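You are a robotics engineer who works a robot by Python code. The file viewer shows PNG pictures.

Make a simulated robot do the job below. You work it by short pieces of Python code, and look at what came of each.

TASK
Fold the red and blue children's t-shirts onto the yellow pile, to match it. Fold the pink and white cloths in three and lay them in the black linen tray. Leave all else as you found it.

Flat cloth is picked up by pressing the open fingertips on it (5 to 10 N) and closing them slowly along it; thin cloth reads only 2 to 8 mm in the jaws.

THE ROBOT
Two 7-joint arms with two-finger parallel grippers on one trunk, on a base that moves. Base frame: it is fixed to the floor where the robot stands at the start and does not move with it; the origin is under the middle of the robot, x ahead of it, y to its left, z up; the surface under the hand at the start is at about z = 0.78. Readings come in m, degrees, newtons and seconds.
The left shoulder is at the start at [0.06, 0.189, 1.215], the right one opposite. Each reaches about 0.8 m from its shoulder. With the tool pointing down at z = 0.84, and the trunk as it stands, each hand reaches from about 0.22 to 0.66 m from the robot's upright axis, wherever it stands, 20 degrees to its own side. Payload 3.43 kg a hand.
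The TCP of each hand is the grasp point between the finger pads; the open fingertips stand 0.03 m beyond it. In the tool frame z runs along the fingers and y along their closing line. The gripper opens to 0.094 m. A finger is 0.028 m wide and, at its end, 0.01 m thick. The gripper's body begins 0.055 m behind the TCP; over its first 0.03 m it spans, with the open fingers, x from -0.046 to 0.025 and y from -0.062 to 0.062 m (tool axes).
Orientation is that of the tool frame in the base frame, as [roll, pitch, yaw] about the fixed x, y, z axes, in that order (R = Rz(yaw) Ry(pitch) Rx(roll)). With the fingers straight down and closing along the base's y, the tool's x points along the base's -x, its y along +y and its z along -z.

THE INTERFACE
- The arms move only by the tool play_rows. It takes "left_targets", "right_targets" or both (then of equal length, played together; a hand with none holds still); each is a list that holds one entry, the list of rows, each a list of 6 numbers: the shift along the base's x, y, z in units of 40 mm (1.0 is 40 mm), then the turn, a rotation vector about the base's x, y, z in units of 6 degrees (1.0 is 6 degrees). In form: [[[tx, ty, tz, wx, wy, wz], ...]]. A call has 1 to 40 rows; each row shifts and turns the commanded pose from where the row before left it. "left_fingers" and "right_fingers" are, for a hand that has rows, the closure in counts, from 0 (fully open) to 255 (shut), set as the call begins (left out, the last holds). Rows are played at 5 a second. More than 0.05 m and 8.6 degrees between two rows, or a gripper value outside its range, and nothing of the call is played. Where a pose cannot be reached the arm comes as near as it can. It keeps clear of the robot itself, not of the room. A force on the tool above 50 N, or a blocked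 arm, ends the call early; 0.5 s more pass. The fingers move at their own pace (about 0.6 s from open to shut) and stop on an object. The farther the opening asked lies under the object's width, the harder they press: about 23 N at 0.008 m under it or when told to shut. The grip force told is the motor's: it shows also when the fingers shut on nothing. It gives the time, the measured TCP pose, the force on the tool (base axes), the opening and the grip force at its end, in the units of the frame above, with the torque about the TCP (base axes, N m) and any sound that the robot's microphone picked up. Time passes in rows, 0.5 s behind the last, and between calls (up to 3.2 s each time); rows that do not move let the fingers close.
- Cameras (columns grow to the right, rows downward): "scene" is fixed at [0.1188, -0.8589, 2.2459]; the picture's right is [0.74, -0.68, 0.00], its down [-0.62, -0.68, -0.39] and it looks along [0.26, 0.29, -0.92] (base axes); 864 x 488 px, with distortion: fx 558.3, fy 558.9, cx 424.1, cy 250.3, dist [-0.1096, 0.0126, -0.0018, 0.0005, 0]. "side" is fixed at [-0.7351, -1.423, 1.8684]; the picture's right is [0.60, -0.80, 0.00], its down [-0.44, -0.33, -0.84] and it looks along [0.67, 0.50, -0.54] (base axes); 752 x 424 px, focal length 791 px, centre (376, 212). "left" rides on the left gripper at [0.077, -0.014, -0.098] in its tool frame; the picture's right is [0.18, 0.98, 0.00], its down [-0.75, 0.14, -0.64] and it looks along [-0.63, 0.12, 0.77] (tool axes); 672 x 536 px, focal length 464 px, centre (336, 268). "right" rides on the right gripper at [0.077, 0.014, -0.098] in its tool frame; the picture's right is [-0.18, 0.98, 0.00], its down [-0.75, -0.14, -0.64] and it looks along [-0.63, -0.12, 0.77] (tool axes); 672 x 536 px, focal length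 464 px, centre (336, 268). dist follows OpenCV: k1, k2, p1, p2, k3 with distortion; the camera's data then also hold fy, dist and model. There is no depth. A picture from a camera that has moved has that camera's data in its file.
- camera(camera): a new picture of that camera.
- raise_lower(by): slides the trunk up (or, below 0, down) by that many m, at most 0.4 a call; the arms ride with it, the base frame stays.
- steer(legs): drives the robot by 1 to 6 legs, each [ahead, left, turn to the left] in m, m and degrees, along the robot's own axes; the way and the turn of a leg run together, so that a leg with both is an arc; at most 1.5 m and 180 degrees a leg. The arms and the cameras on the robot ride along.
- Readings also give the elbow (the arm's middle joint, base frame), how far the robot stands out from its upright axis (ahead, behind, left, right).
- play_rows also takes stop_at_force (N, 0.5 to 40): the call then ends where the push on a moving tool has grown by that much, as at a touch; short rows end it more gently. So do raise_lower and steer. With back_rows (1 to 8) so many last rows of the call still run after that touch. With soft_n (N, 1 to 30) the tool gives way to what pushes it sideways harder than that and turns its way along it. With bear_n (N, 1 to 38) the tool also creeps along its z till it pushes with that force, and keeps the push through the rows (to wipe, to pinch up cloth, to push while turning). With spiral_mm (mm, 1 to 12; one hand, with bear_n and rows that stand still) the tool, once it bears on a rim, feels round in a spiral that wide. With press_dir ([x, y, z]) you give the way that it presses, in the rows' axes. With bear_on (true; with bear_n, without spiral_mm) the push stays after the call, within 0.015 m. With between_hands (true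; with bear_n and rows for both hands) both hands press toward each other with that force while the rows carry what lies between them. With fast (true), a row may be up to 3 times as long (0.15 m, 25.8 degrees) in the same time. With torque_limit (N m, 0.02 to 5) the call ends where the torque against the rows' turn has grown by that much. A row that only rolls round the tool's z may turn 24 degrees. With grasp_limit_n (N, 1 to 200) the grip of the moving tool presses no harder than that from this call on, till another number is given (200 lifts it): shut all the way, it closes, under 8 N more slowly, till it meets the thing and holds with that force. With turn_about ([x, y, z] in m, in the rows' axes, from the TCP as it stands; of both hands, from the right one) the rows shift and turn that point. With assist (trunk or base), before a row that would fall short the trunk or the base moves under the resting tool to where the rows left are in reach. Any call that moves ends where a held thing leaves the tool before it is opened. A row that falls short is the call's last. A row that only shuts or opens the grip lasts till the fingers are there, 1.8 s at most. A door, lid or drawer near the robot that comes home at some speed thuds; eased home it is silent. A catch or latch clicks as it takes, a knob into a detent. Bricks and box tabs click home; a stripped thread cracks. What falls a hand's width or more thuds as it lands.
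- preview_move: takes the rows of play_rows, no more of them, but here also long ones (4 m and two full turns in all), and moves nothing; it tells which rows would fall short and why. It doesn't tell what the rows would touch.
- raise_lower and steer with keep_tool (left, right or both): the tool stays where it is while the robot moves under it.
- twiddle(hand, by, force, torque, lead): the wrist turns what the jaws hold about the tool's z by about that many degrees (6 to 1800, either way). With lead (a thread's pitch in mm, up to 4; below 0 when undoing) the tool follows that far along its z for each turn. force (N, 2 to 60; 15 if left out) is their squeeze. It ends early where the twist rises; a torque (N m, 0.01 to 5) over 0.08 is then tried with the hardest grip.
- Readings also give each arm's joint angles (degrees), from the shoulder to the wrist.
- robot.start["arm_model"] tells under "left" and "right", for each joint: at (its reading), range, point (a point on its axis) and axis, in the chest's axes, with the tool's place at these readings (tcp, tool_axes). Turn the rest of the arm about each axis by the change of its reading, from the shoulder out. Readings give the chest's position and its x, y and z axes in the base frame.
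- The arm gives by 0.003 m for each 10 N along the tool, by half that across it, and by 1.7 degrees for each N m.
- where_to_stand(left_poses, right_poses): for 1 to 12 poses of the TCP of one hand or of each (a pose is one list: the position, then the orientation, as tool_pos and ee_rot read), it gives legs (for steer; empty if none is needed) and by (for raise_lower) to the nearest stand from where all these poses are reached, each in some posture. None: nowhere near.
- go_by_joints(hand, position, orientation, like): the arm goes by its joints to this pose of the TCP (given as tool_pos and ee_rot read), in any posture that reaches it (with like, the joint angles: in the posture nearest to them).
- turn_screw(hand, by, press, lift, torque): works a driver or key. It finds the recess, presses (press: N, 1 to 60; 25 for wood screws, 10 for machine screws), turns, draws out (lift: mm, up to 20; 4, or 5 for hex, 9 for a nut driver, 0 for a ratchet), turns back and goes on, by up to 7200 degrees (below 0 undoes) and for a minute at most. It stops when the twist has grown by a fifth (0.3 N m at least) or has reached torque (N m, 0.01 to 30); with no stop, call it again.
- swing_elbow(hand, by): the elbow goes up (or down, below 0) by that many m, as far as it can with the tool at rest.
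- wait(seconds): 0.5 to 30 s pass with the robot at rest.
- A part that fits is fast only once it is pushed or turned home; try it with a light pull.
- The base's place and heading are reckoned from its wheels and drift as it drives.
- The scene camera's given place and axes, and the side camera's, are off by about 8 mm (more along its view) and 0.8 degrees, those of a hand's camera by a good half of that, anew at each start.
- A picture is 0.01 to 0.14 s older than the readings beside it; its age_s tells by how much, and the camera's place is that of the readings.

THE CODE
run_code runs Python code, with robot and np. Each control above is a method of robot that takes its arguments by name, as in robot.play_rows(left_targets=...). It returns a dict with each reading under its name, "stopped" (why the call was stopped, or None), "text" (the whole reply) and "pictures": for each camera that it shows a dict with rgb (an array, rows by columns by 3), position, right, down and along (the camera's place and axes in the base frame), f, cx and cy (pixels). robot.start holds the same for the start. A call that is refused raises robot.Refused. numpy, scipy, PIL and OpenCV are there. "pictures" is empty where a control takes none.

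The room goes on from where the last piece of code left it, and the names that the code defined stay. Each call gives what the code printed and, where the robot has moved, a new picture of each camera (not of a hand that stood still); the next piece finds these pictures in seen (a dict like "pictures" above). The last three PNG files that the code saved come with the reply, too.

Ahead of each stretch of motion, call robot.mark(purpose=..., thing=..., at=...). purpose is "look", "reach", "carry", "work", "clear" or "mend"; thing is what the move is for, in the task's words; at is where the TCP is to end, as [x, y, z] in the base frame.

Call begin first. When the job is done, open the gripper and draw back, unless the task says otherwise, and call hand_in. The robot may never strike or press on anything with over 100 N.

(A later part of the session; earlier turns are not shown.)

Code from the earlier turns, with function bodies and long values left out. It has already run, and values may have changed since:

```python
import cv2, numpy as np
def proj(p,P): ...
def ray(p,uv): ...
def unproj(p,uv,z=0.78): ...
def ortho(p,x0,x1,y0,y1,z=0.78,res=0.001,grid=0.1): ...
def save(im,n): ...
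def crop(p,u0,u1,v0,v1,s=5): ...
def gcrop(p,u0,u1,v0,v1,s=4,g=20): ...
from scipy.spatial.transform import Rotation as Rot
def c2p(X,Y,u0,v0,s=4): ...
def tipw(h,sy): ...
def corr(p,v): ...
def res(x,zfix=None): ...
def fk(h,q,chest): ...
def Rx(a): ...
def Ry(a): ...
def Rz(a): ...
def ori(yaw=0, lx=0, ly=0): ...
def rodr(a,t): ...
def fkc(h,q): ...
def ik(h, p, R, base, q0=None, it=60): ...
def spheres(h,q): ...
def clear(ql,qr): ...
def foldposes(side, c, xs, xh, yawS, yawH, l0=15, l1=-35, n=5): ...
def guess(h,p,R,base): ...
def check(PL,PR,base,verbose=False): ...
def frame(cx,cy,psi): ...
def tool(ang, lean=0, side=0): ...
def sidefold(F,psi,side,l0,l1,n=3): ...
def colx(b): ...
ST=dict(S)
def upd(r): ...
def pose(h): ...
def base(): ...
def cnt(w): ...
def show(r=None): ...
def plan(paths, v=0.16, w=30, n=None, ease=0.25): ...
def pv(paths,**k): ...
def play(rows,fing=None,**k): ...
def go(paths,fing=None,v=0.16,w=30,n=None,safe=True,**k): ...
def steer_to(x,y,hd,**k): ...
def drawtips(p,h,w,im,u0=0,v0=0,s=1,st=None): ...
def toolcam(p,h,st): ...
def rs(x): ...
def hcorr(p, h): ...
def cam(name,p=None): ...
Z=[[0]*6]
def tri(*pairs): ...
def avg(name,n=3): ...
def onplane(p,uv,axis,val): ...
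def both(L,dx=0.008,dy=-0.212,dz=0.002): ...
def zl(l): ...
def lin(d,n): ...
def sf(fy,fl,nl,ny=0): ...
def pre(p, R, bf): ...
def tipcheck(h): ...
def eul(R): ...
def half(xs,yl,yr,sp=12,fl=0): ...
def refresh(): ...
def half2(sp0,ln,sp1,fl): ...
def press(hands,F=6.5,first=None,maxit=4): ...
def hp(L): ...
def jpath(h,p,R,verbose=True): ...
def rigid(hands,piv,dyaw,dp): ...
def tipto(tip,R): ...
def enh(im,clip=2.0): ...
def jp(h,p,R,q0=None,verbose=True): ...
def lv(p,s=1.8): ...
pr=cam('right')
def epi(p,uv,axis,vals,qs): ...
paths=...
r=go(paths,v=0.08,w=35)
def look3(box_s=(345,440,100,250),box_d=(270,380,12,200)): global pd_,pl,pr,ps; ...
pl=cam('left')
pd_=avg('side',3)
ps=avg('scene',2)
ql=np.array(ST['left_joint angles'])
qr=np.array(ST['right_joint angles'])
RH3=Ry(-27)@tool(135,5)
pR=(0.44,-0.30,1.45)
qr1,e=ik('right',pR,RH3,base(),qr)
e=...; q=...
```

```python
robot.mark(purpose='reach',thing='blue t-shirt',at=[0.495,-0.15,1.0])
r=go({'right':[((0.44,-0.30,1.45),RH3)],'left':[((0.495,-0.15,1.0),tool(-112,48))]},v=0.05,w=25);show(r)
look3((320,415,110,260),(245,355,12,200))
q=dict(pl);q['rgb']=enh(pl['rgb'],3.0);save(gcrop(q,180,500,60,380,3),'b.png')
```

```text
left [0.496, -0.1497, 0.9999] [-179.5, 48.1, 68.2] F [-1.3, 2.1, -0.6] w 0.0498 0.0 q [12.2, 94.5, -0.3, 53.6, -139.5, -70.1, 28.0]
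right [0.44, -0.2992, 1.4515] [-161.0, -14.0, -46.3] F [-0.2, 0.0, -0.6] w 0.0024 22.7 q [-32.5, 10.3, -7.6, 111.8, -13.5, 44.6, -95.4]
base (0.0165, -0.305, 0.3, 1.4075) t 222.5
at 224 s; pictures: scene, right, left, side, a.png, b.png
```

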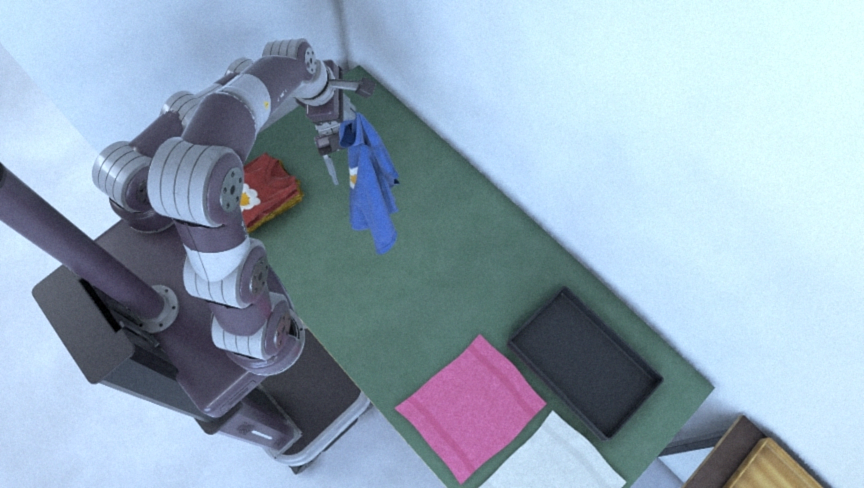

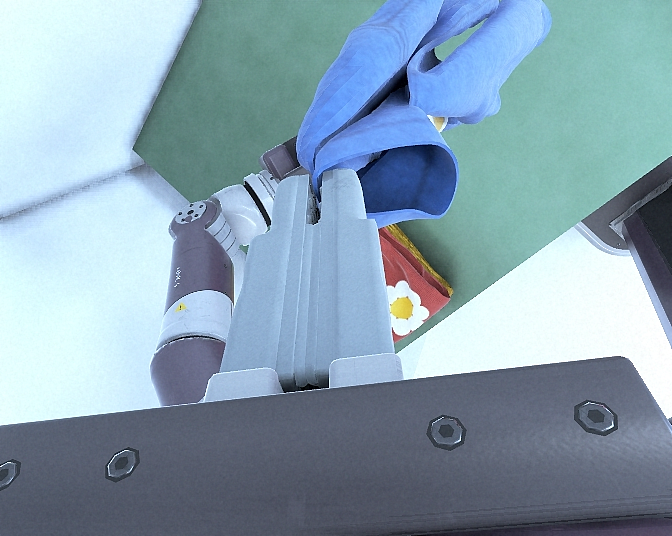

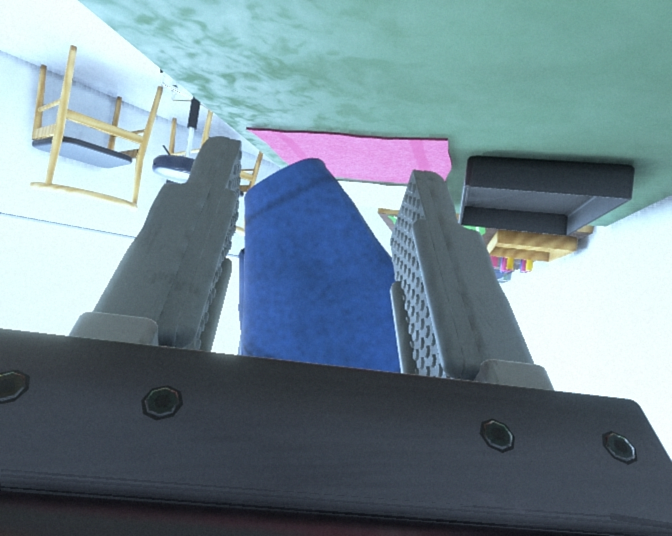

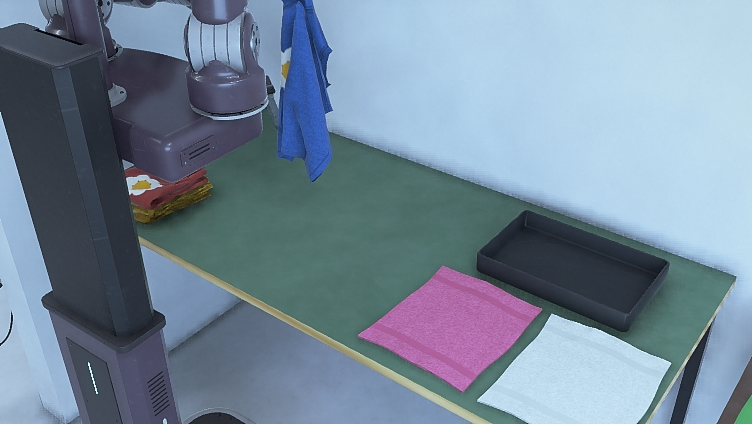

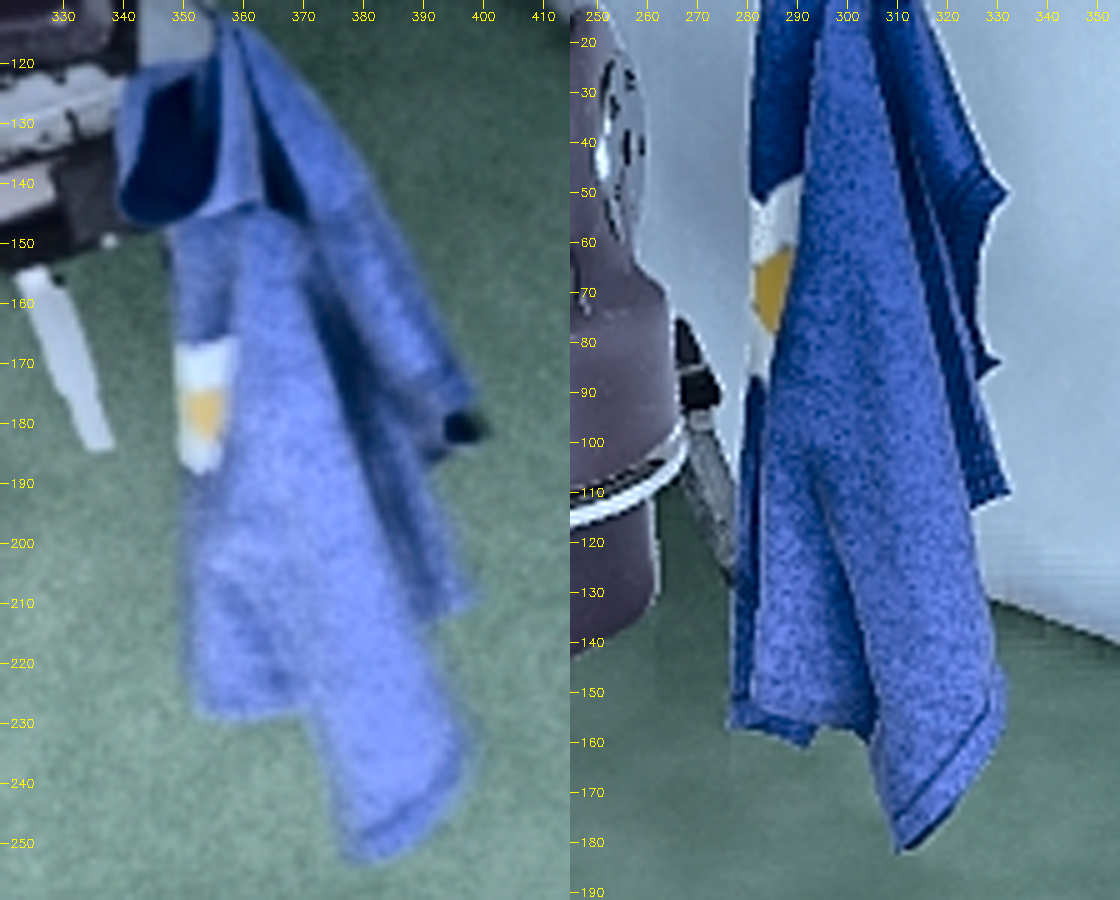

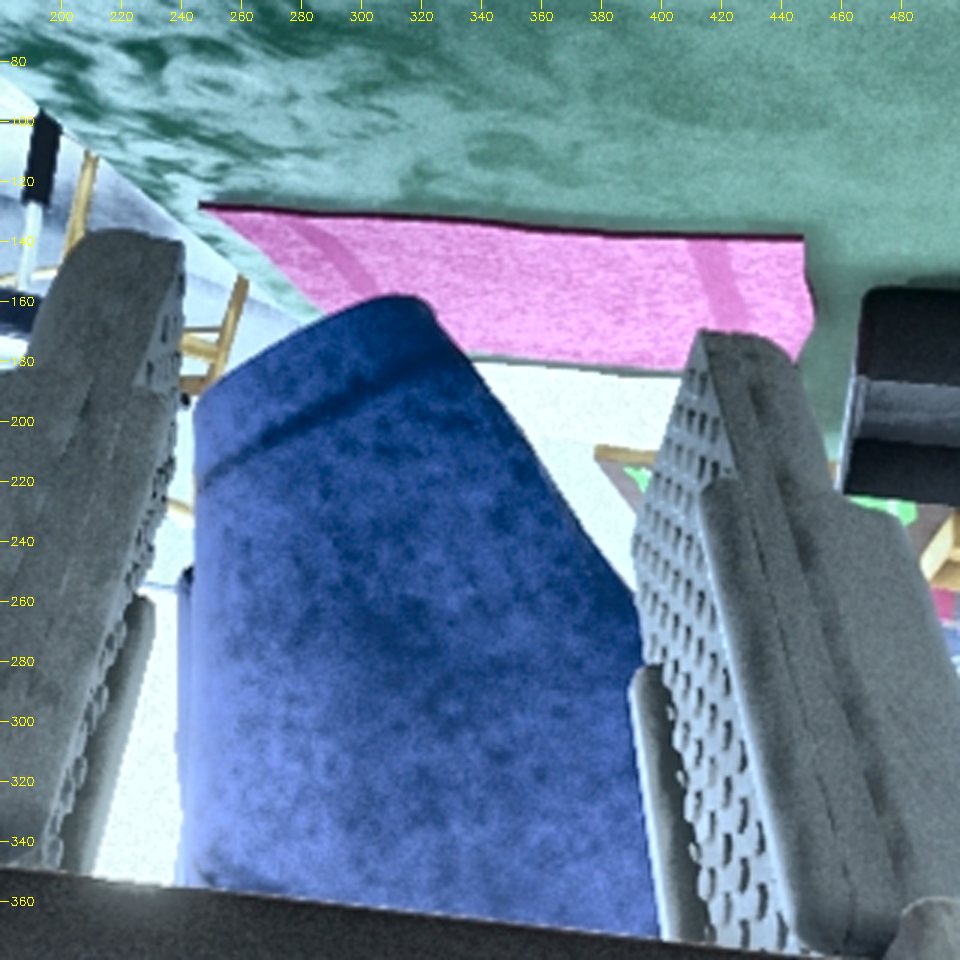

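```python
pl=cam('left');pd_=avg('side',4)
q=dict(pd_);q['rgb']=enh(pd_['rgb'],3.0);save(gcrop(q,260,340,100,190,9,10),'a.png')
q=dict(pl);q['rgb']=enh(pl['rgb'],3.0);save(gcrop(q,180,500,60,380,2),'b.png')
for uv in [(318,158),(245,193),(390,258),(280,172)]:
    epi(pl,uv,1,[-0.22,-0.24,-0.26,-0.28,-0.30],[pd_])
# where the side camera sees the left fingertips: tells the offset between told and seen
t,R=pose('left')
for sy in(-1,1): print(sy,np.round(t+R@[0,sy*0.03,0.03],3),np.round(proj(pd_,[t+R@[sx*0.014,sy*0.03,0.03] for sx in(-1,1)])))
```

```text
(318, 158)
    [ 0.469 -0.22   0.954] [[284, 152]]
    [ 0.462 -0.24   0.948] [[288, 157]]
    [ 0.454 -0.26   0.943] [[293, 163]]
    [ 0.447 -0.28   0.937] [[297, 169]]
    [ 0.44  -0.3    0.931] [[301, 174]]
(245, 193)
    [ 0.437 -0.22   0.972] [[274, 150]]
    [ 0.426 -0.24   0.968] [[277, 156]]
    [ 0.416 -0.26   0.965] [[281, 161]]
    [ 0.406 -0.28   0.961] [[284, 167]]
    [ 0.395 -0.3    0.957] [[288, 173]]
(390, 258)
    [ 0.505 -0.22   0.993] [[293, 132]]
    [ 0.502 -0.24   0.992] [[298, 135]]
    [ 0.499 -0.26   0.99 ] [[304, 138]]
    [ 0.496 -0.28   0.989] [[309, 142]]
    [ 0.493 -0.3    0.987] [[315, 145]]
(280, 172)
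    [ 0.452 -0.22   0.961] [[279, 152]]
    [ 0.443 -0.24   0.957] [[283, 157]]
    [ 0.435 -0.26   0.952] [[287, 163]]
    [ 0.426 -0.28   0.947] [[290, 169]]
    [ 0.417 -0.3    0.942] [[294, 175]]
-1 [ 0.46  -0.159  0.98 ] [[263. 134.]
 [261. 139.]]
1 [ 0.515 -0.182  0.98 ] [[286. 128.]
 [283. 133.]]
at 224 s; pictures: a.png, b.png
```

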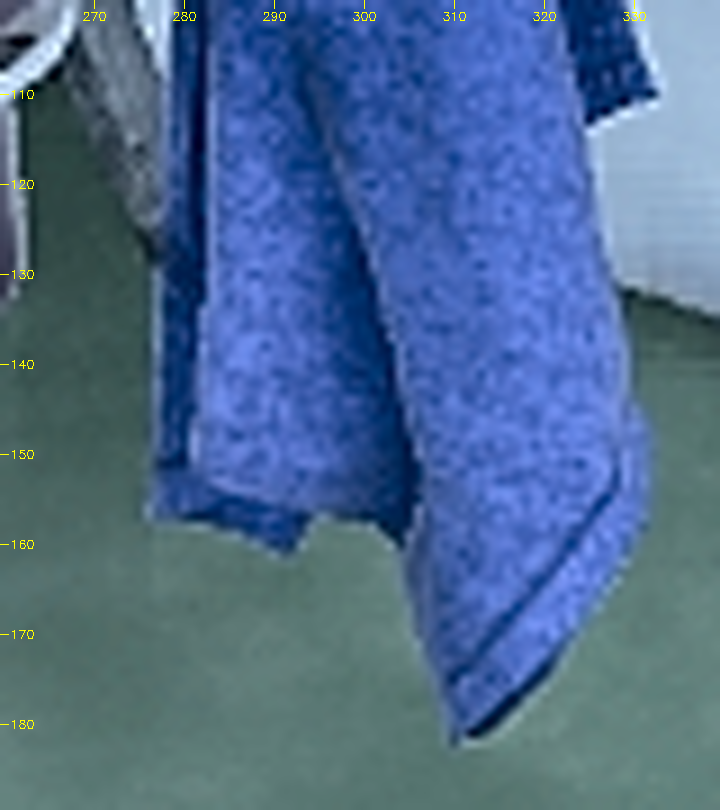

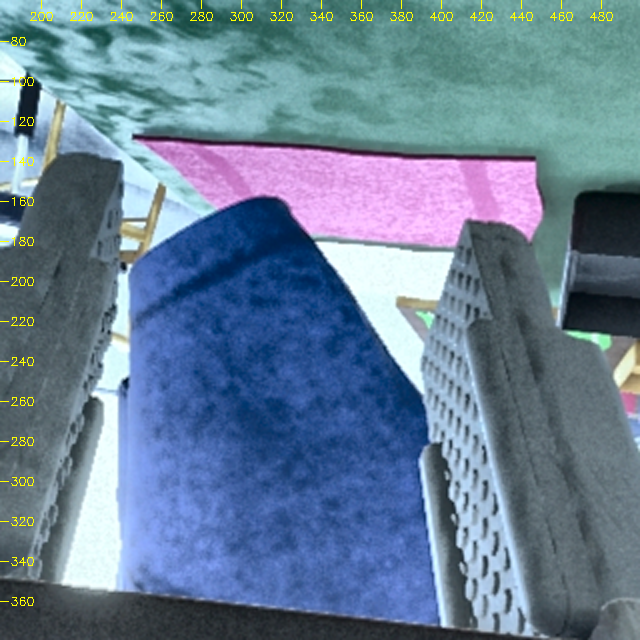

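```python
RG=tool(-117,52)
robot.mark(purpose='reach',thing='blue t-shirt',at=[0.455,-0.25,0.963])
r=go({'left':[((0.477,-0.205,0.97),RG),((0.455,-0.25,0.963),RG)]},{'left':cnt(0.078)},v=0.07,w=25);show(r)
look3((320,415,110,260),(245,355,12,200))
q=dict(pl);q['rgb']=enh(pl['rgb'],3.0);save(gcrop(q,100,560,40,400,2),'b.png')
```

```text
left [0.455, -0.2503, 0.9634] [179.5, 51.8, 62.8] F [-1.2, 2.3, -0.7] w 0.0778 0.1 q [0.7, 97.0, 4.0, 54.9, -129.9, -65.3, 23.0]
right [0.4403, -0.2998, 1.4513] [-161.0, -14.0, -46.4] F [-0.3, 0.1, -0.8] w 0.0024 22.5 q [-32.5, 10.4, -7.6, 111.8, -13.4, 44.6, -95.4]
base (0.0165, -0.305, 0.3, 1.4075) t 226.3
at 226 s; pictures: scene, left, side, a.png, b.png
```

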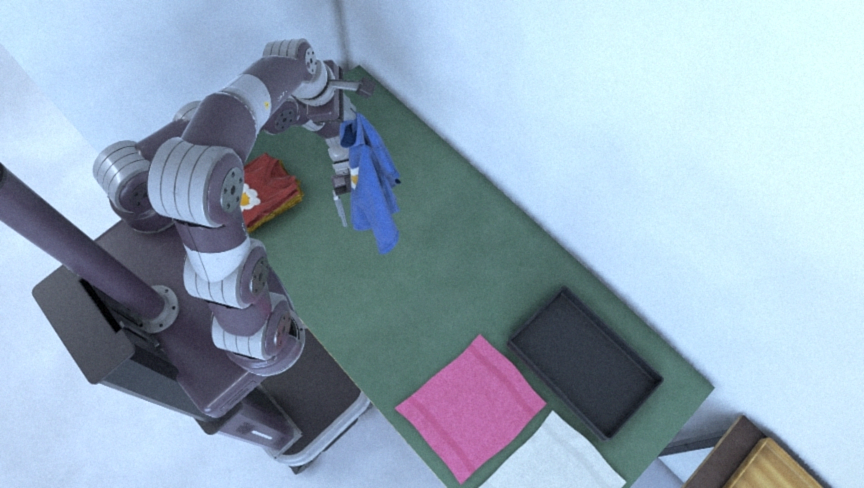

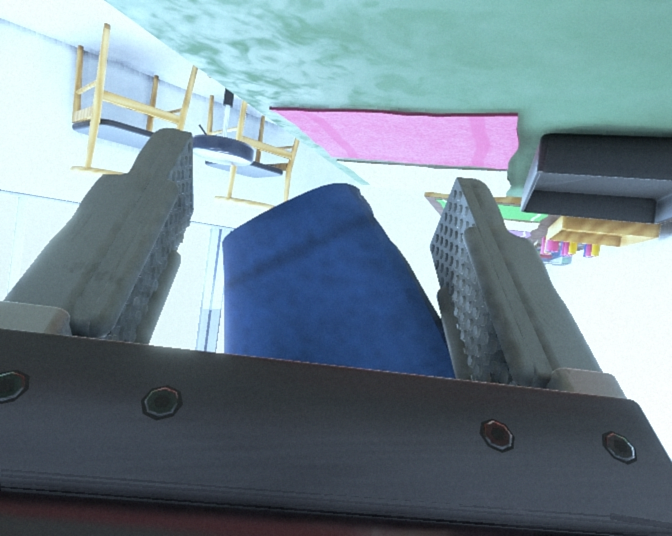

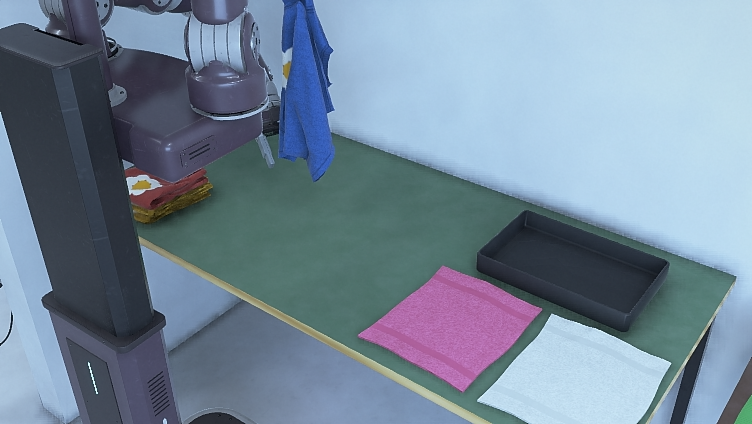

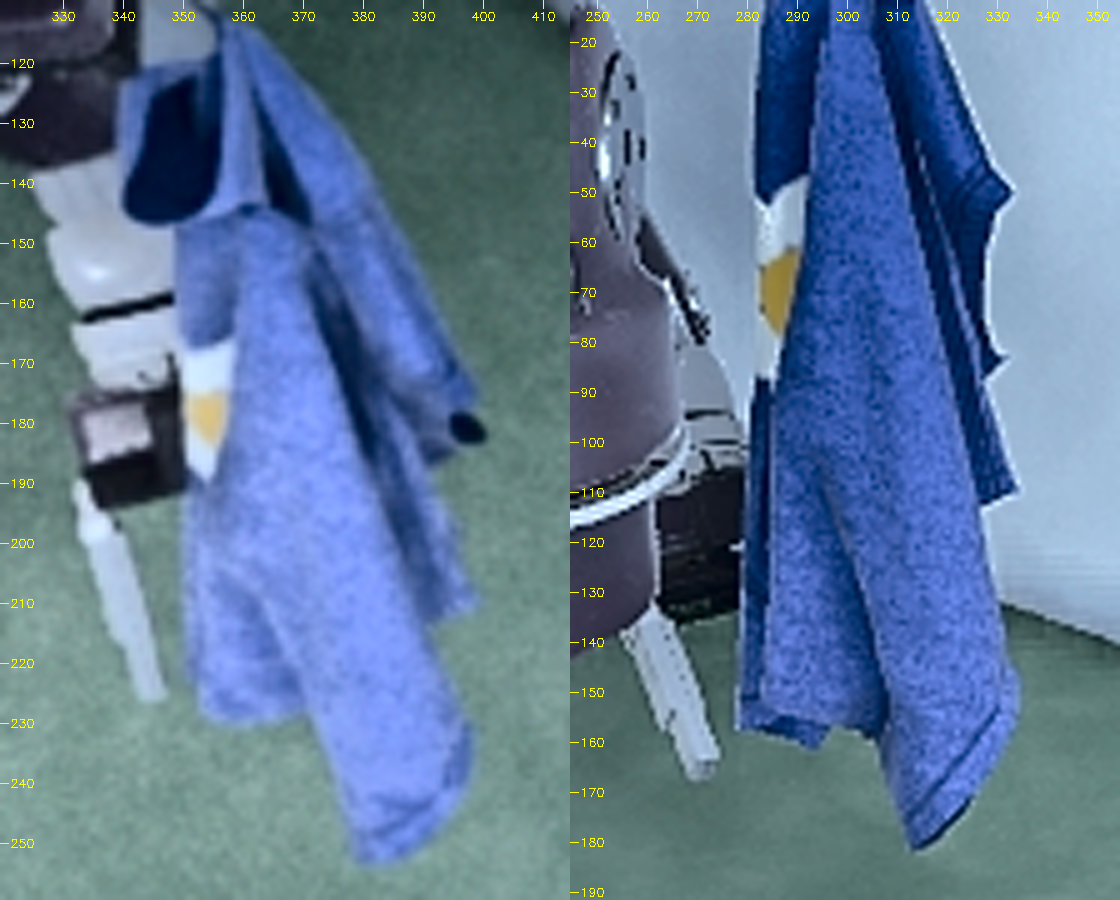

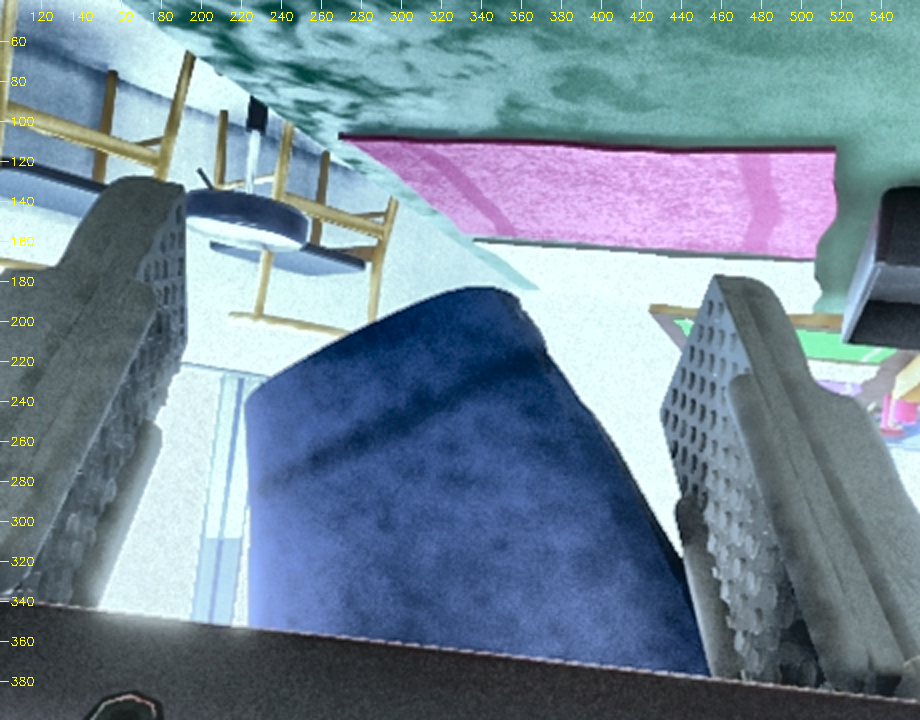

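```python
t,R=pose('left')
print('near tip pred',np.round(proj(pd_,[t+R@[sx*0.014,-0.044,0.03] for sx in(-1,0,1)]),1),np.round(proj(ps,[t+R@[sx*0.014,-0.044,0.03] for sx in(-1,0,1)]),1))
for n,a,b in [('tip',(350,186),(294,161)),('fold',(222,240),(278,157))]:
    X,e=tri((pl,a),(pd_,b));print(n,X,e,'tool',np.round(R.T@(X-t),4))
    o=pl['position'];d=ray(pl,a)[0]
    for s in(0.11,0.13,0.15,0.17): print('   ',s,np.round(R.T@(o+d*s-t),3),np.round(proj(pd_,o+d*s)[0],1))
```

```text
near tip pred [[276.4 167. ]
 [275.5 169.5]
 [274.7 171.9]] [[348.  231.6]
 [347.8 230.5]
 [347.7 229.5]]
tip [ 0.46   -0.2586  0.9442] [0.0011 0.0011] tool [0.0119 0.0081 0.016 ]
    0.11 [0.021 0.005 0.001] [289.8 157.6]
    0.13 [0.011 0.008 0.018] [293.8 162.2]
    0.15 [0.001 0.01  0.036] [297.8 166.7]
    0.17 [-0.009  0.013  0.053] [302.  171.4]
fold [ 0.432  -0.2382  0.9626] [0.0019 0.0019] tool [ 0.0008 -0.026   0.0001]
    0.11 [ 0.006 -0.023 -0.007] [278.6 154.5]
    0.13 [-0.007 -0.026  0.009] [280.5 158.5]
    0.15 [-0.019 -0.028  0.025] [282.4 162.5]
    0.17 [-0.032 -0.031  0.041] [284.4 166.7]
at 226 s; pictures: none, as the robot has not moved
```

```python
for n,a,b in [('bodyfold',(353.5,228.5),(284,153)),('kink',(371,228),(307,159))]:
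    X,e=tri((ps,(a[0]+3.3,a[1]+5)),(pd_,(b[0]+4.5,b[1]+4.5)));print(n,X,e,'tool',np.round(R.T@(X-t),4),np.round(proj(pl,X)))
```

```text
bodyfold [ 0.4069 -0.2947  0.9902] [0.0004 0.0004] tool [-0.0591 -0.0228  0.0315] [[237. 312.]]
kink [ 0.4504 -0.3169  0.9632] [0.0061 0.0061] tool [-0.0378  0.0259  0.0486] [[368. 260.]]
at 226 s; pictures: none, as the robot has not moved
```

```python
r=go({'left':[((0.4455,-0.2695,0.961),RG)]},v=0.04)
save(enh(cam('left')['rgb'],3),'c.png')
r=play({'left':Z*7},{'left':255},grasp_limit_n=25);show(r)
look3((320,415,110,260),(245,355,12,200))
q=dict(pl);q['rgb']=enh(pl['rgb'],3.0);save(gcrop(q,160,500,80,400,3),'b.png')
```

```text
left [0.4449, -0.2695, 0.9608] [-179.9, 52.0, 62.7] F [-1.6, 2.3, -0.4] w 0.0087 18.7 q [-1.9, 96.2, 5.2, 56.5, -127.7, -63.8, 22.2]
right [0.4403, -0.2999, 1.4513] [-161.0, -13.9, -46.4] F [-0.1, 0.1, -0.6] w 0.0024 22.9 q [-32.5, 10.4, -7.6, 111.8, -13.4, 44.6, -95.4]
base (0.0165, -0.305, 0.3, 1.4075) t 230.5
at 231 s; pictures: scene, left, side, c.png, a.png, b.png
```

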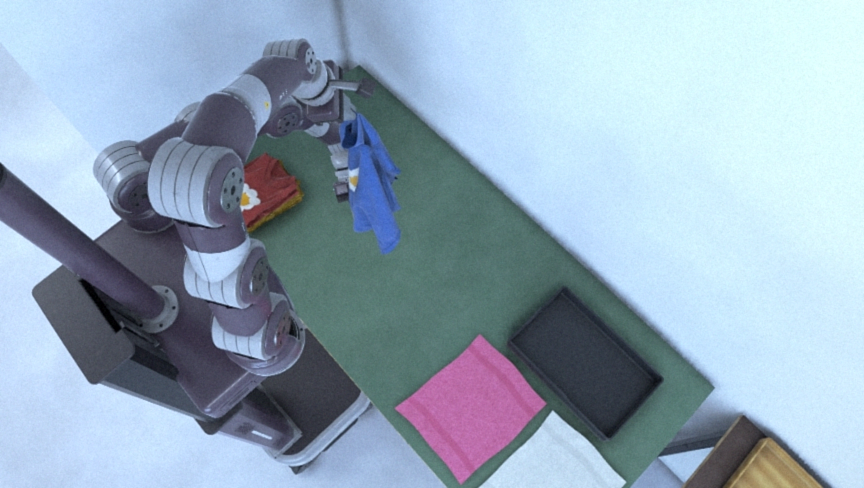

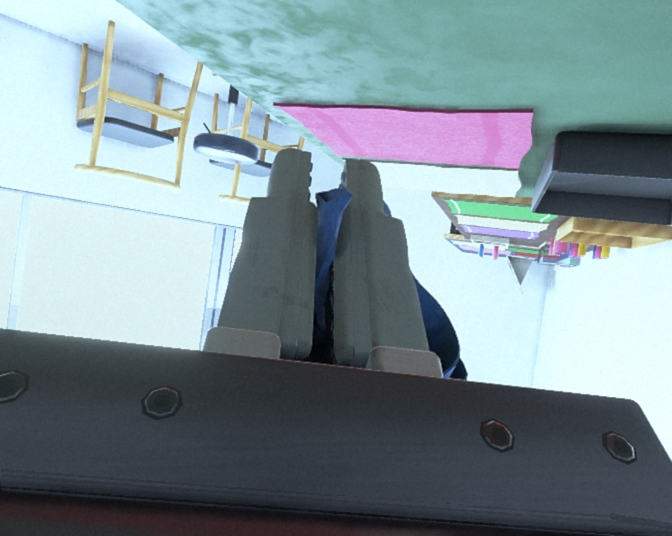

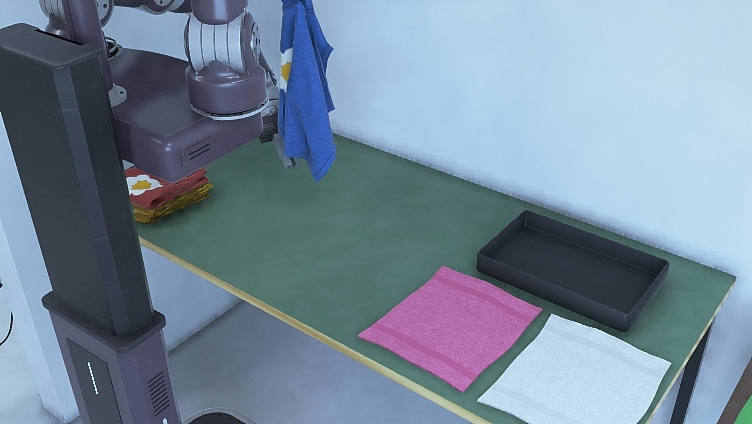

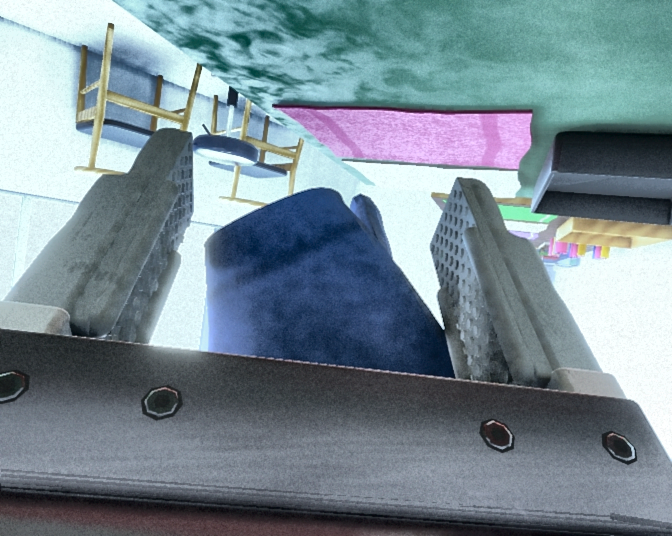

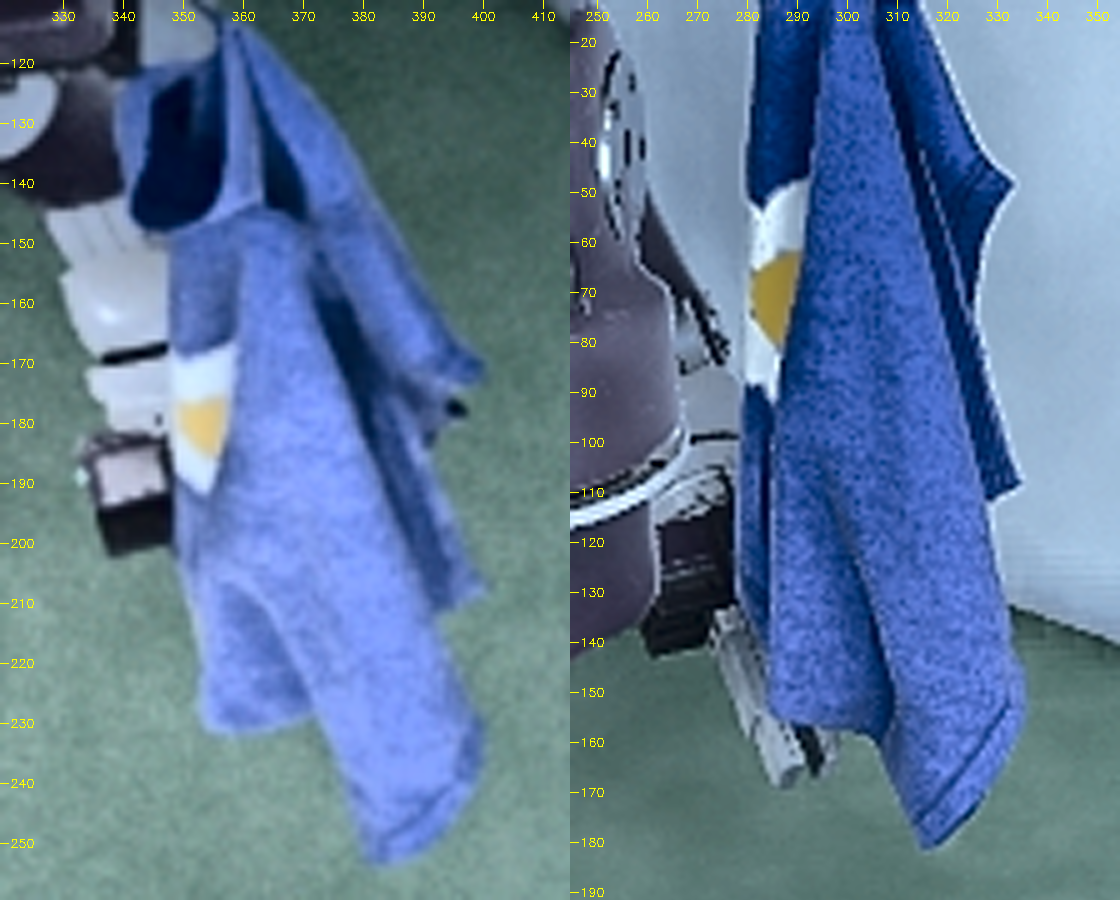

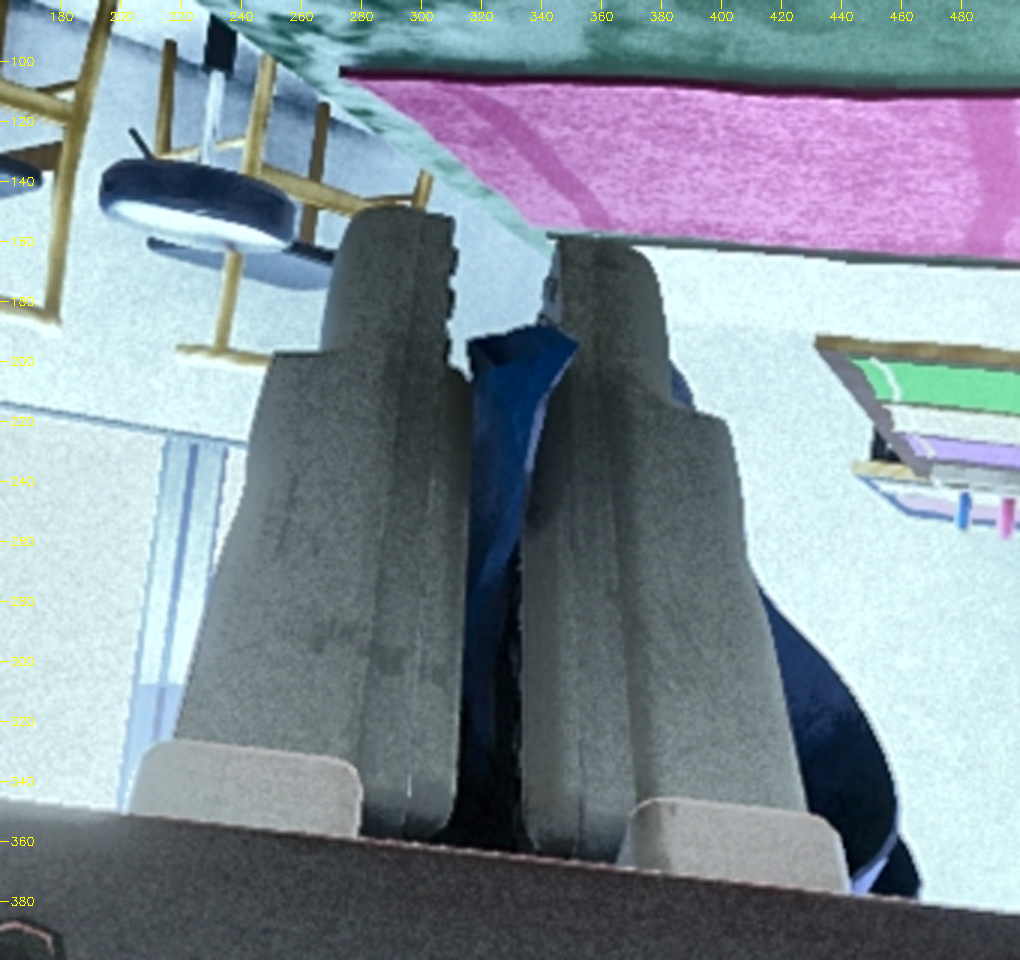

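```python
from scipy.spatial.transform import Slerp
def sl(R0_,R1_,s): return Slerp([0,1],Rot.from_matrix([R0_,R1_]))(s).as_matrix()
tl,Rl=pose('left');tr,Rr=pose('right')
gl=tl+Rl@[0,0,0.012];gr=tr+Rr@[0,0,0.025];print(gl,gr,np.linalg.norm(gl-gr))
RL1=Ry(-40)@tool(-90,20);RR1=Ry(-10)@tool(90,10)
M0=(gl+gr)/2;M1=np.array([0.50,-0.32,1.215]);r0=np.linalg.norm(gl-gr)/2
PL=[];PR=[]
for s in(0.25,0.5,0.75,1.0):
    th=np.radians(3+87*s);M=M0+(M1-M0)*s;rr=0.226;d=np.array([0,np.sin(th),-np.cos(th)])
    R=sl(Rl,RL1,s);PL.append((M+rr*d-R@[0,0,0.012],R))
    R=sl(Rr,RR1,s);PR.append((M-rr*d-R@[0,0,0.025],R))
def chain(PL,PR,b,ql=None,qr=None):
    ql=np.array(ST['left_joint angles'] if ql is None else ql);qr=np.array(ST['right_joint angles'] if qr is None else qr)
    for a,c in zip(PL,PR):
        ql,e=ik('left',*a,b,ql);qr,e2=ik('right',*c,b,qr)
        print(np.round(a[0],3),np.round(ql),round(e,4),'|',np.round(c[0],3),np.round(qr),round(e2,4),np.round(clear(ql,qr),3))
    return ql,qr
ql,qr=chain(PL,PR,base())
pv({'left':PL,'right':PR},v=0.13,w=30)
def hold(x,z,ll,lr,c=-0.32,hw=0.24):
    A=Ry(-ll)@tool(-90,20);B=Ry(-lr)@tool(90,10)
    return (np.array([x,c+hw,z])-A@[0,0,0.012],A),(np.array([x,c-hw,z])-B@[0,0,0.025],B)
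for bz in(1.41,1.30):
    print(bz)
    L=[hold(0.63,1.2,45,15),hold(0.77,1.15,55,25),hold(0.66,1.0,50,15),hold(0.52,0.88,45,5),hold(0.42,0.80,40,0)]
    chain([a for a,b in L],[b for a,b in L],(0.15,-0.305,0,bz),ql,qr)
```

```text
[ 0.44054435 -0.27789326  0.95341207] [ 0.45011019 -0.29839926  1.42835424] 0.4754808736121138
[ 0.46  -0.193  1.   ] [   8.   78.   13.   74. -121.  -49.    6.] 0.0 | [ 0.451 -0.393  1.426] [ -15.    9.   -6.  117.   -2.   41. -108.] 0.0 [0.229 0.25 ]
[ 0.471 -0.133  1.057] [  16.   60.   21.   88. -106.  -40.  -14.] 0.0 | [ 0.466 -0.47   1.382] [  -0.   13.   -3.  117.    9.   37. -119.] 0.0003 [0.238 0.221]
[ 0.482 -0.096  1.135] [ 20.  41.  28. 100. -86. -36. -33.] 0.0 | [ 0.481 -0.525  1.317] [  10.   23.    0.  114.   17.   33. -125.] 0.0002 [0.238 0.198]
[ 0.493 -0.09   1.224] [ 18.  20.  35. 110. -64. -35. -47.] 0.0 | [ 0.496 -0.55   1.239] [  14.   35.    3.  108.   25.   29. -126.] 0.0002 [0.238 0.176]
preview 16 every row is in reach
1.41
[ 0.622 -0.076  1.208] [ 22.  21.  41. 107. -58. -42. -59.] 0.0001 | [ 0.624 -0.564  1.224] [  16.   34.    8.  110.   40.   22. -144.] 0.0001 [0.238 0.154]
[ 0.761 -0.076  1.156] [ 16.  47.  36.  76. -53. -42. -56.] 0.0001 | [ 0.76  -0.564  1.172] [  13.   56.    4.   83.   47.   21. -147.] 0.0001 [0.238 0.23 ]
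[ 0.651 -0.076  1.007] [ 20.  62.  47.  71. -46. -53. -74.] 0.0 | [ 0.654 -0.564  1.024] [  15.   56.   34.   72.   66.   15. -170.] 0.0003 [0.238 0.17 ]
[ 0.512 -0.076  0.888] [ 33.  83.  53.  61. -50. -58. -88.] 0.0 | [ 0.518 -0.564  0.905] [  20.   59.   69.   45.   60.   13. -170.] 0.0 [0.238 0.095]
[ 0.413 -0.076  0.809] [ 54. 102.  49.  50. -64. -50. -96.] 0.0001 | [ 0.42  -0.564  0.825] [  27.   75.   79.   24.   53.   11. -170.] 0.0001 [0.238 0.09 ]
1.3
[ 0.622 -0.076  1.208] [ 22.   9.  25. 118. -77. -35. -34.] 0.0 | [ 0.624 -0.564  1.224] [  16.   24.   -1.  111.   23.   37. -125.] 0.0002 [0.238 0.194]
[ 0.761 -0.076  1.156] [ 16.  33.  28.  89. -62. -37. -44.] 0.0001 | [ 0.76  -0.564  1.172] [  13.   46.   -3.   87.   30.   31. -129.] 0.0 [0.238 0.256]
[ 0.651 -0.076  1.007] [ 20.  40.  46.  90. -48. -50. -71.] 0.0001 | [ 0.654 -0.564  1.024] [  15.   48.   12.   98.   53.   17. -157.] 0.0001 [0.238 0.165]
[ 0.512 -0.076  0.888] [ 33.  56.  59.  85. -49. -60. -91.] 0.0001 | [ 0.518 -0.564  0.905] [  20.   35.   65.   72.   60.   13. -170.] 0.0001 [0.238 0.066]
[ 0.413 -0.076  0.809] [  54.   73.   62.   74.  -58.  -54. -105.] 0.0 | [ 0.42  -0.564  0.825] [  27.   38.   93.   47.   53.   11. -170.] 0.0009 [0.238 0.05 ]
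at 231 s; pictures: scene, side
```

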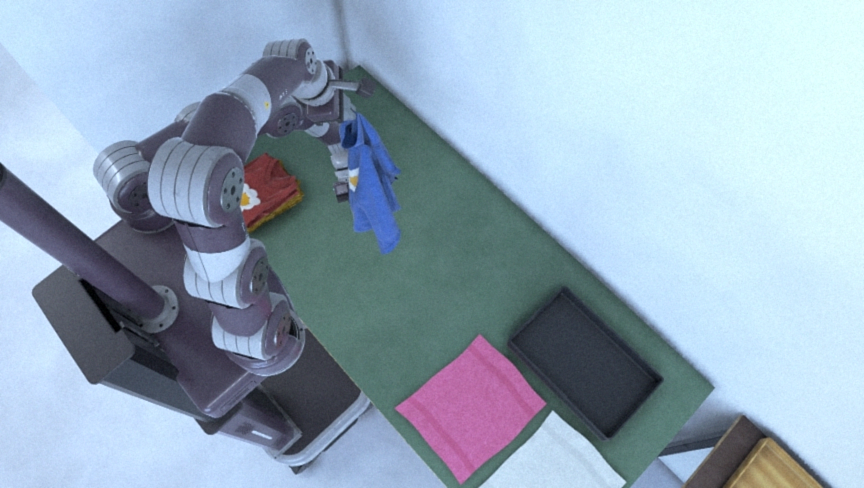

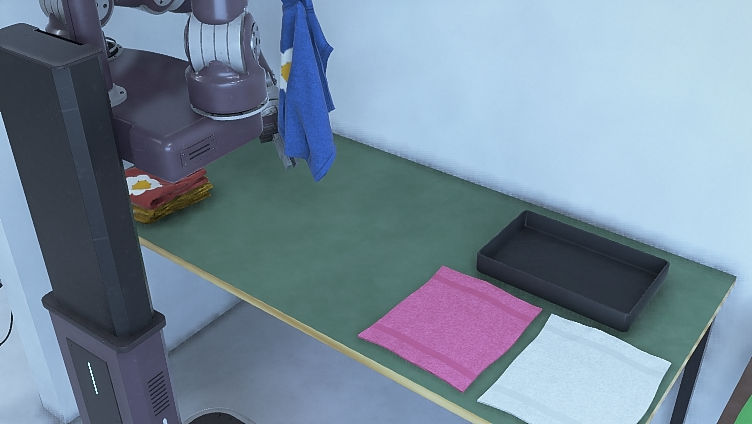

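```python
robot.mark(purpose='work',thing='blue t-shirt',at=[0.493,-0.09,1.224])
r=go({'left':PL,'right':PR},{'left':255,'right':255},v=0.11,w=26,grasp_limit_n=200);show(r)
look3((330,500,110,290),(230,430,20,230))
```

```text
left [0.4933, -0.0908, 1.2236] [138.3, 15.0, 77.1] F [-0.3, -1.9, -0.6] w 0.0087 17.9 q [17.4, 19.2, 34.9, 111.0, -61.4, -35.0, -49.0]
right [0.4948, -0.551, 1.2388] [-169.7, 9.3, -88.2] F [-0.2, 2.6, 0.0] w 0.0025 23.4 q [14.0, 32.3, 6.6, 107.6, 25.4, 28.1, -126.7]
base (0.0165, -0.305, 0.3, 1.4091) t 234.8
at 236 s; pictures: scene, right, left, side
```

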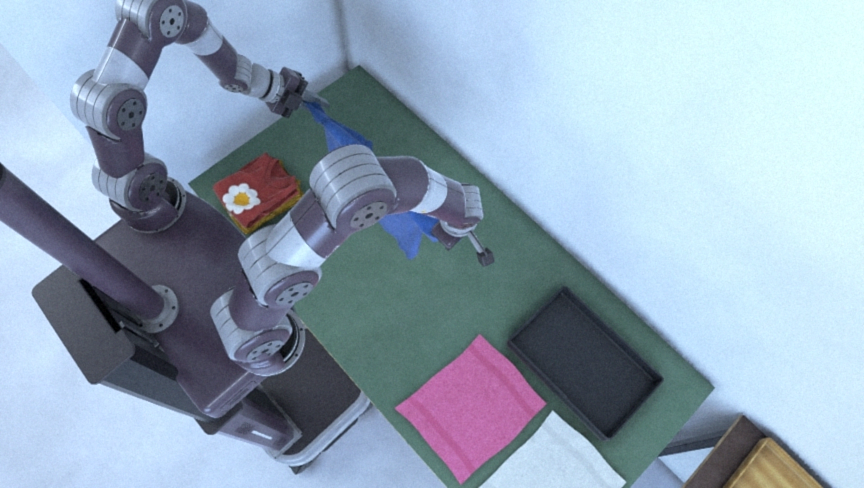

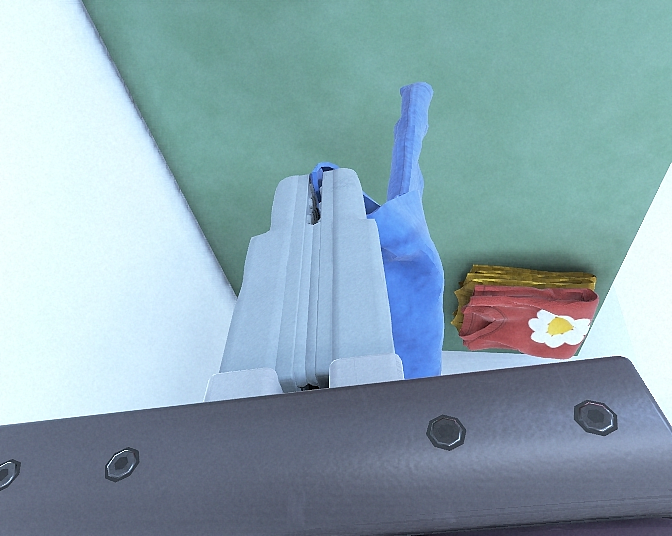

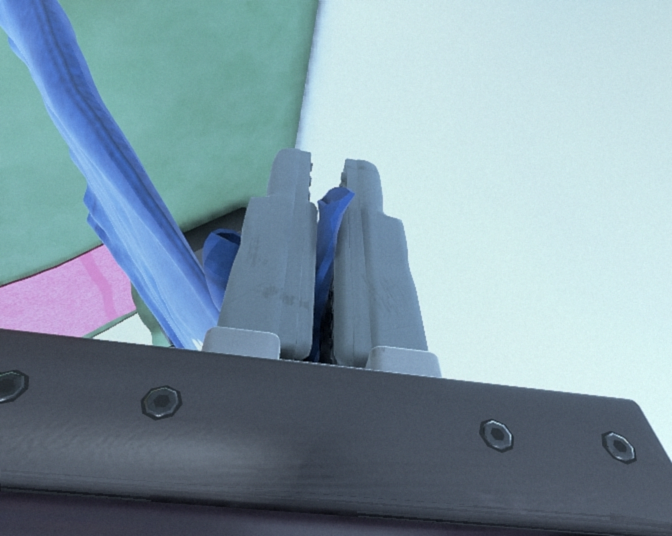

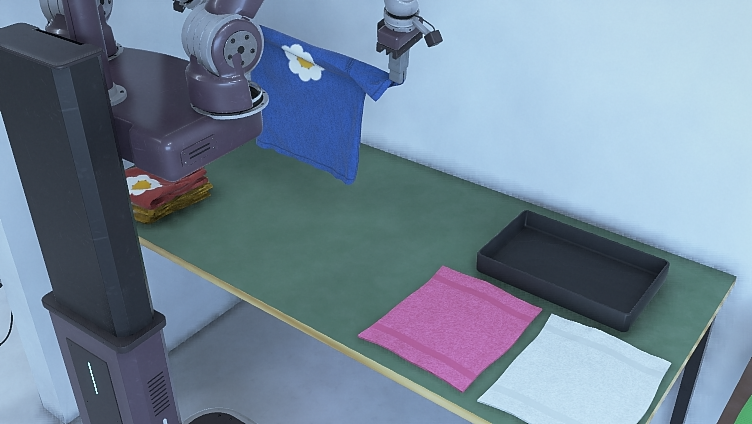

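```python
pd_=avg('side',3)
q=dict(pd_);q['rgb']=enh(pd_['rgb'],2.0);save(gcrop(q,240,440,10,200,5,10),'a.png')
print(tri((pd_,(352,184)),(ps,(412,259))))
for uv in [(352,184),(258,146),(365,95),(305,62),(395,83)]:
    print(uv,onplane(pd_,uv,0,0.50))
```

```text
(array([ 0.48  , -0.42  ,  0.9292]), array([0.0006, 0.0006]))
(352, 184) [ 0.5    -0.4042  0.9139]
(258, 146) [ 0.5    -0.0972  0.9169]
(365, 95) [ 0.5    -0.4478  1.1528]
(305, 62) [ 0.5    -0.2776  1.1871]
(395, 83) [ 0.5    -0.5276  1.2014]
at 236 s; pictures: a.png
```

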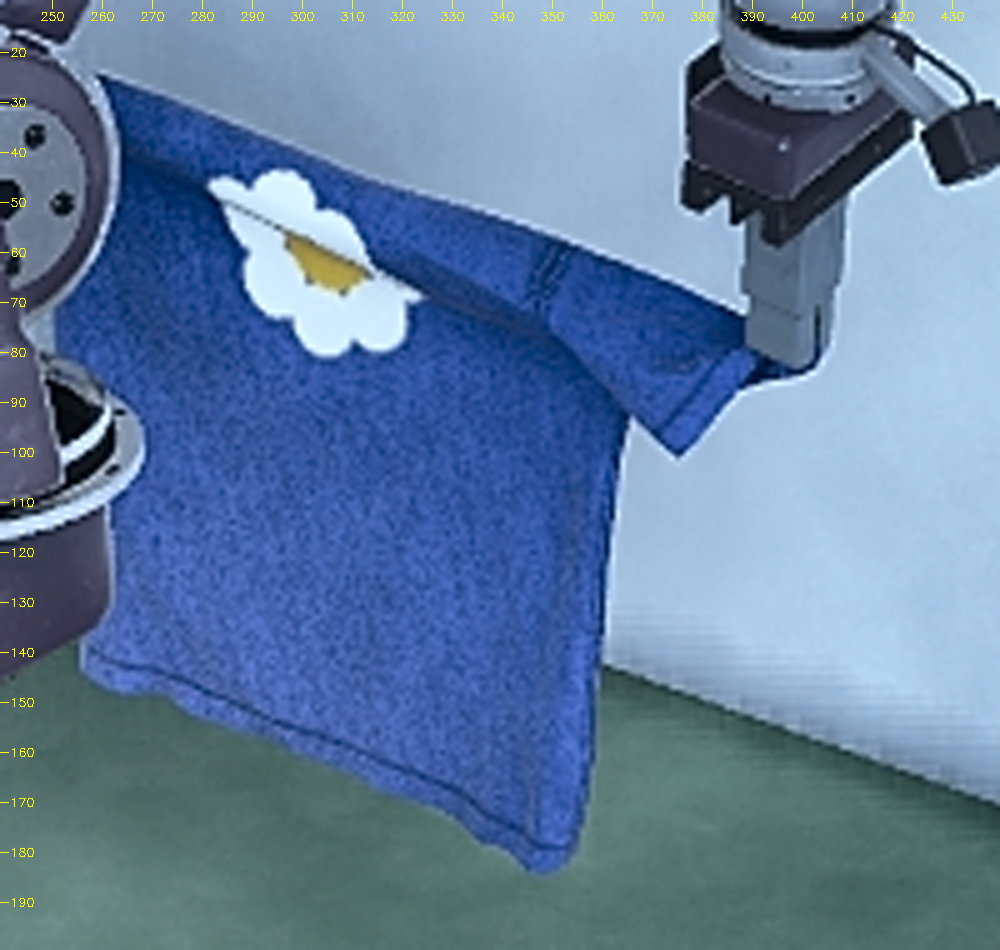

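```python
tl,Rl=pose('left');tr,Rr=pose('right')
gl=tl+Rl@[0,0,0.012];gr=tr+Rr@[0,0,0.025];print(gl,gr)
def hold(x,z,ll,lr,sl_=20,sr=0,yl=-0.135,yr=-0.585):
    A=Ry(-ll)@tool(-90,sl_);B=Ry(-lr)@tool(90,sr)
    return (np.array([x,yl,z+0.003])-A@[0,0,0.012],A),(np.array([x,yr,z])-B@[0,0,0.025],B)
bf=(0.115,-0.345,0,1.30)
L=[hold(0.60,1.105,40,10,20,10),hold(0.775,1.09,50,25,20,5),hold(0.705,1.02,48,18,20,0),hold(0.585,0.92,45,8,15,-3),hold(0.475,0.835,40,0,10,-5),hold(0.445,0.803,40,0,10,-5)]
_=chain([a for a,b in L],[b for a,b in L],bf)
print(colx(bf))
```

```text
[ 0.50056359 -0.09484256  1.21494563] [ 0.49914299 -0.54688656  1.21452619]
[ 0.593 -0.131  1.117] [ 18.  20.  34. 110. -63. -35. -47.] 0.0002 | [ 0.596 -0.589  1.129] [  13.   34.    6.  106.   25.   29. -126.] 0.0002 [0.238 0.176]
[ 0.766 -0.131  1.1  ] [ 12.  48.  21.  78. -68. -32. -35.] 0.0003 | [ 0.764 -0.587  1.113] [   8.   57.   -1.   76.   19.   26. -115.] 0.0001 [0.238 0.272]
[ 0.697 -0.131  1.031] [ 14.  45.  34.  82. -53. -39. -54.] 0.0 | [ 0.697 -0.585  1.044] [   6.   55.    4.   87.    7.   16. -103.] 0.0001 [0.238 0.225]
[ 0.577 -0.132  0.931] [ 16.  48.  53.  85. -34. -52. -80.] 0.0001 | [ 0.582 -0.584  0.945] [  6.  52.  23.  91. -24.   5. -72.] 0.0003 [0.238 0.139]
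[ 0.467 -0.133  0.847] [ 20.  60.  63.  80. -25. -62. -94.] 0.0 | [ 0.475 -0.583  0.86 ] [  6.  42.  68.  64. -45.   7. -51.] 0.0001 [0.238 0.07 ]
[ 0.437 -0.133  0.815] [ 24.  68.  64.  75. -27. -64. -97.] 0.0001 | [ 0.445 -0.583  0.828] [  7.  42.  82.  51. -51.   6. -46.] 0.0002 [0.238 0.059]
0.035
at 236 s; pictures: none, as the robot has not moved
```

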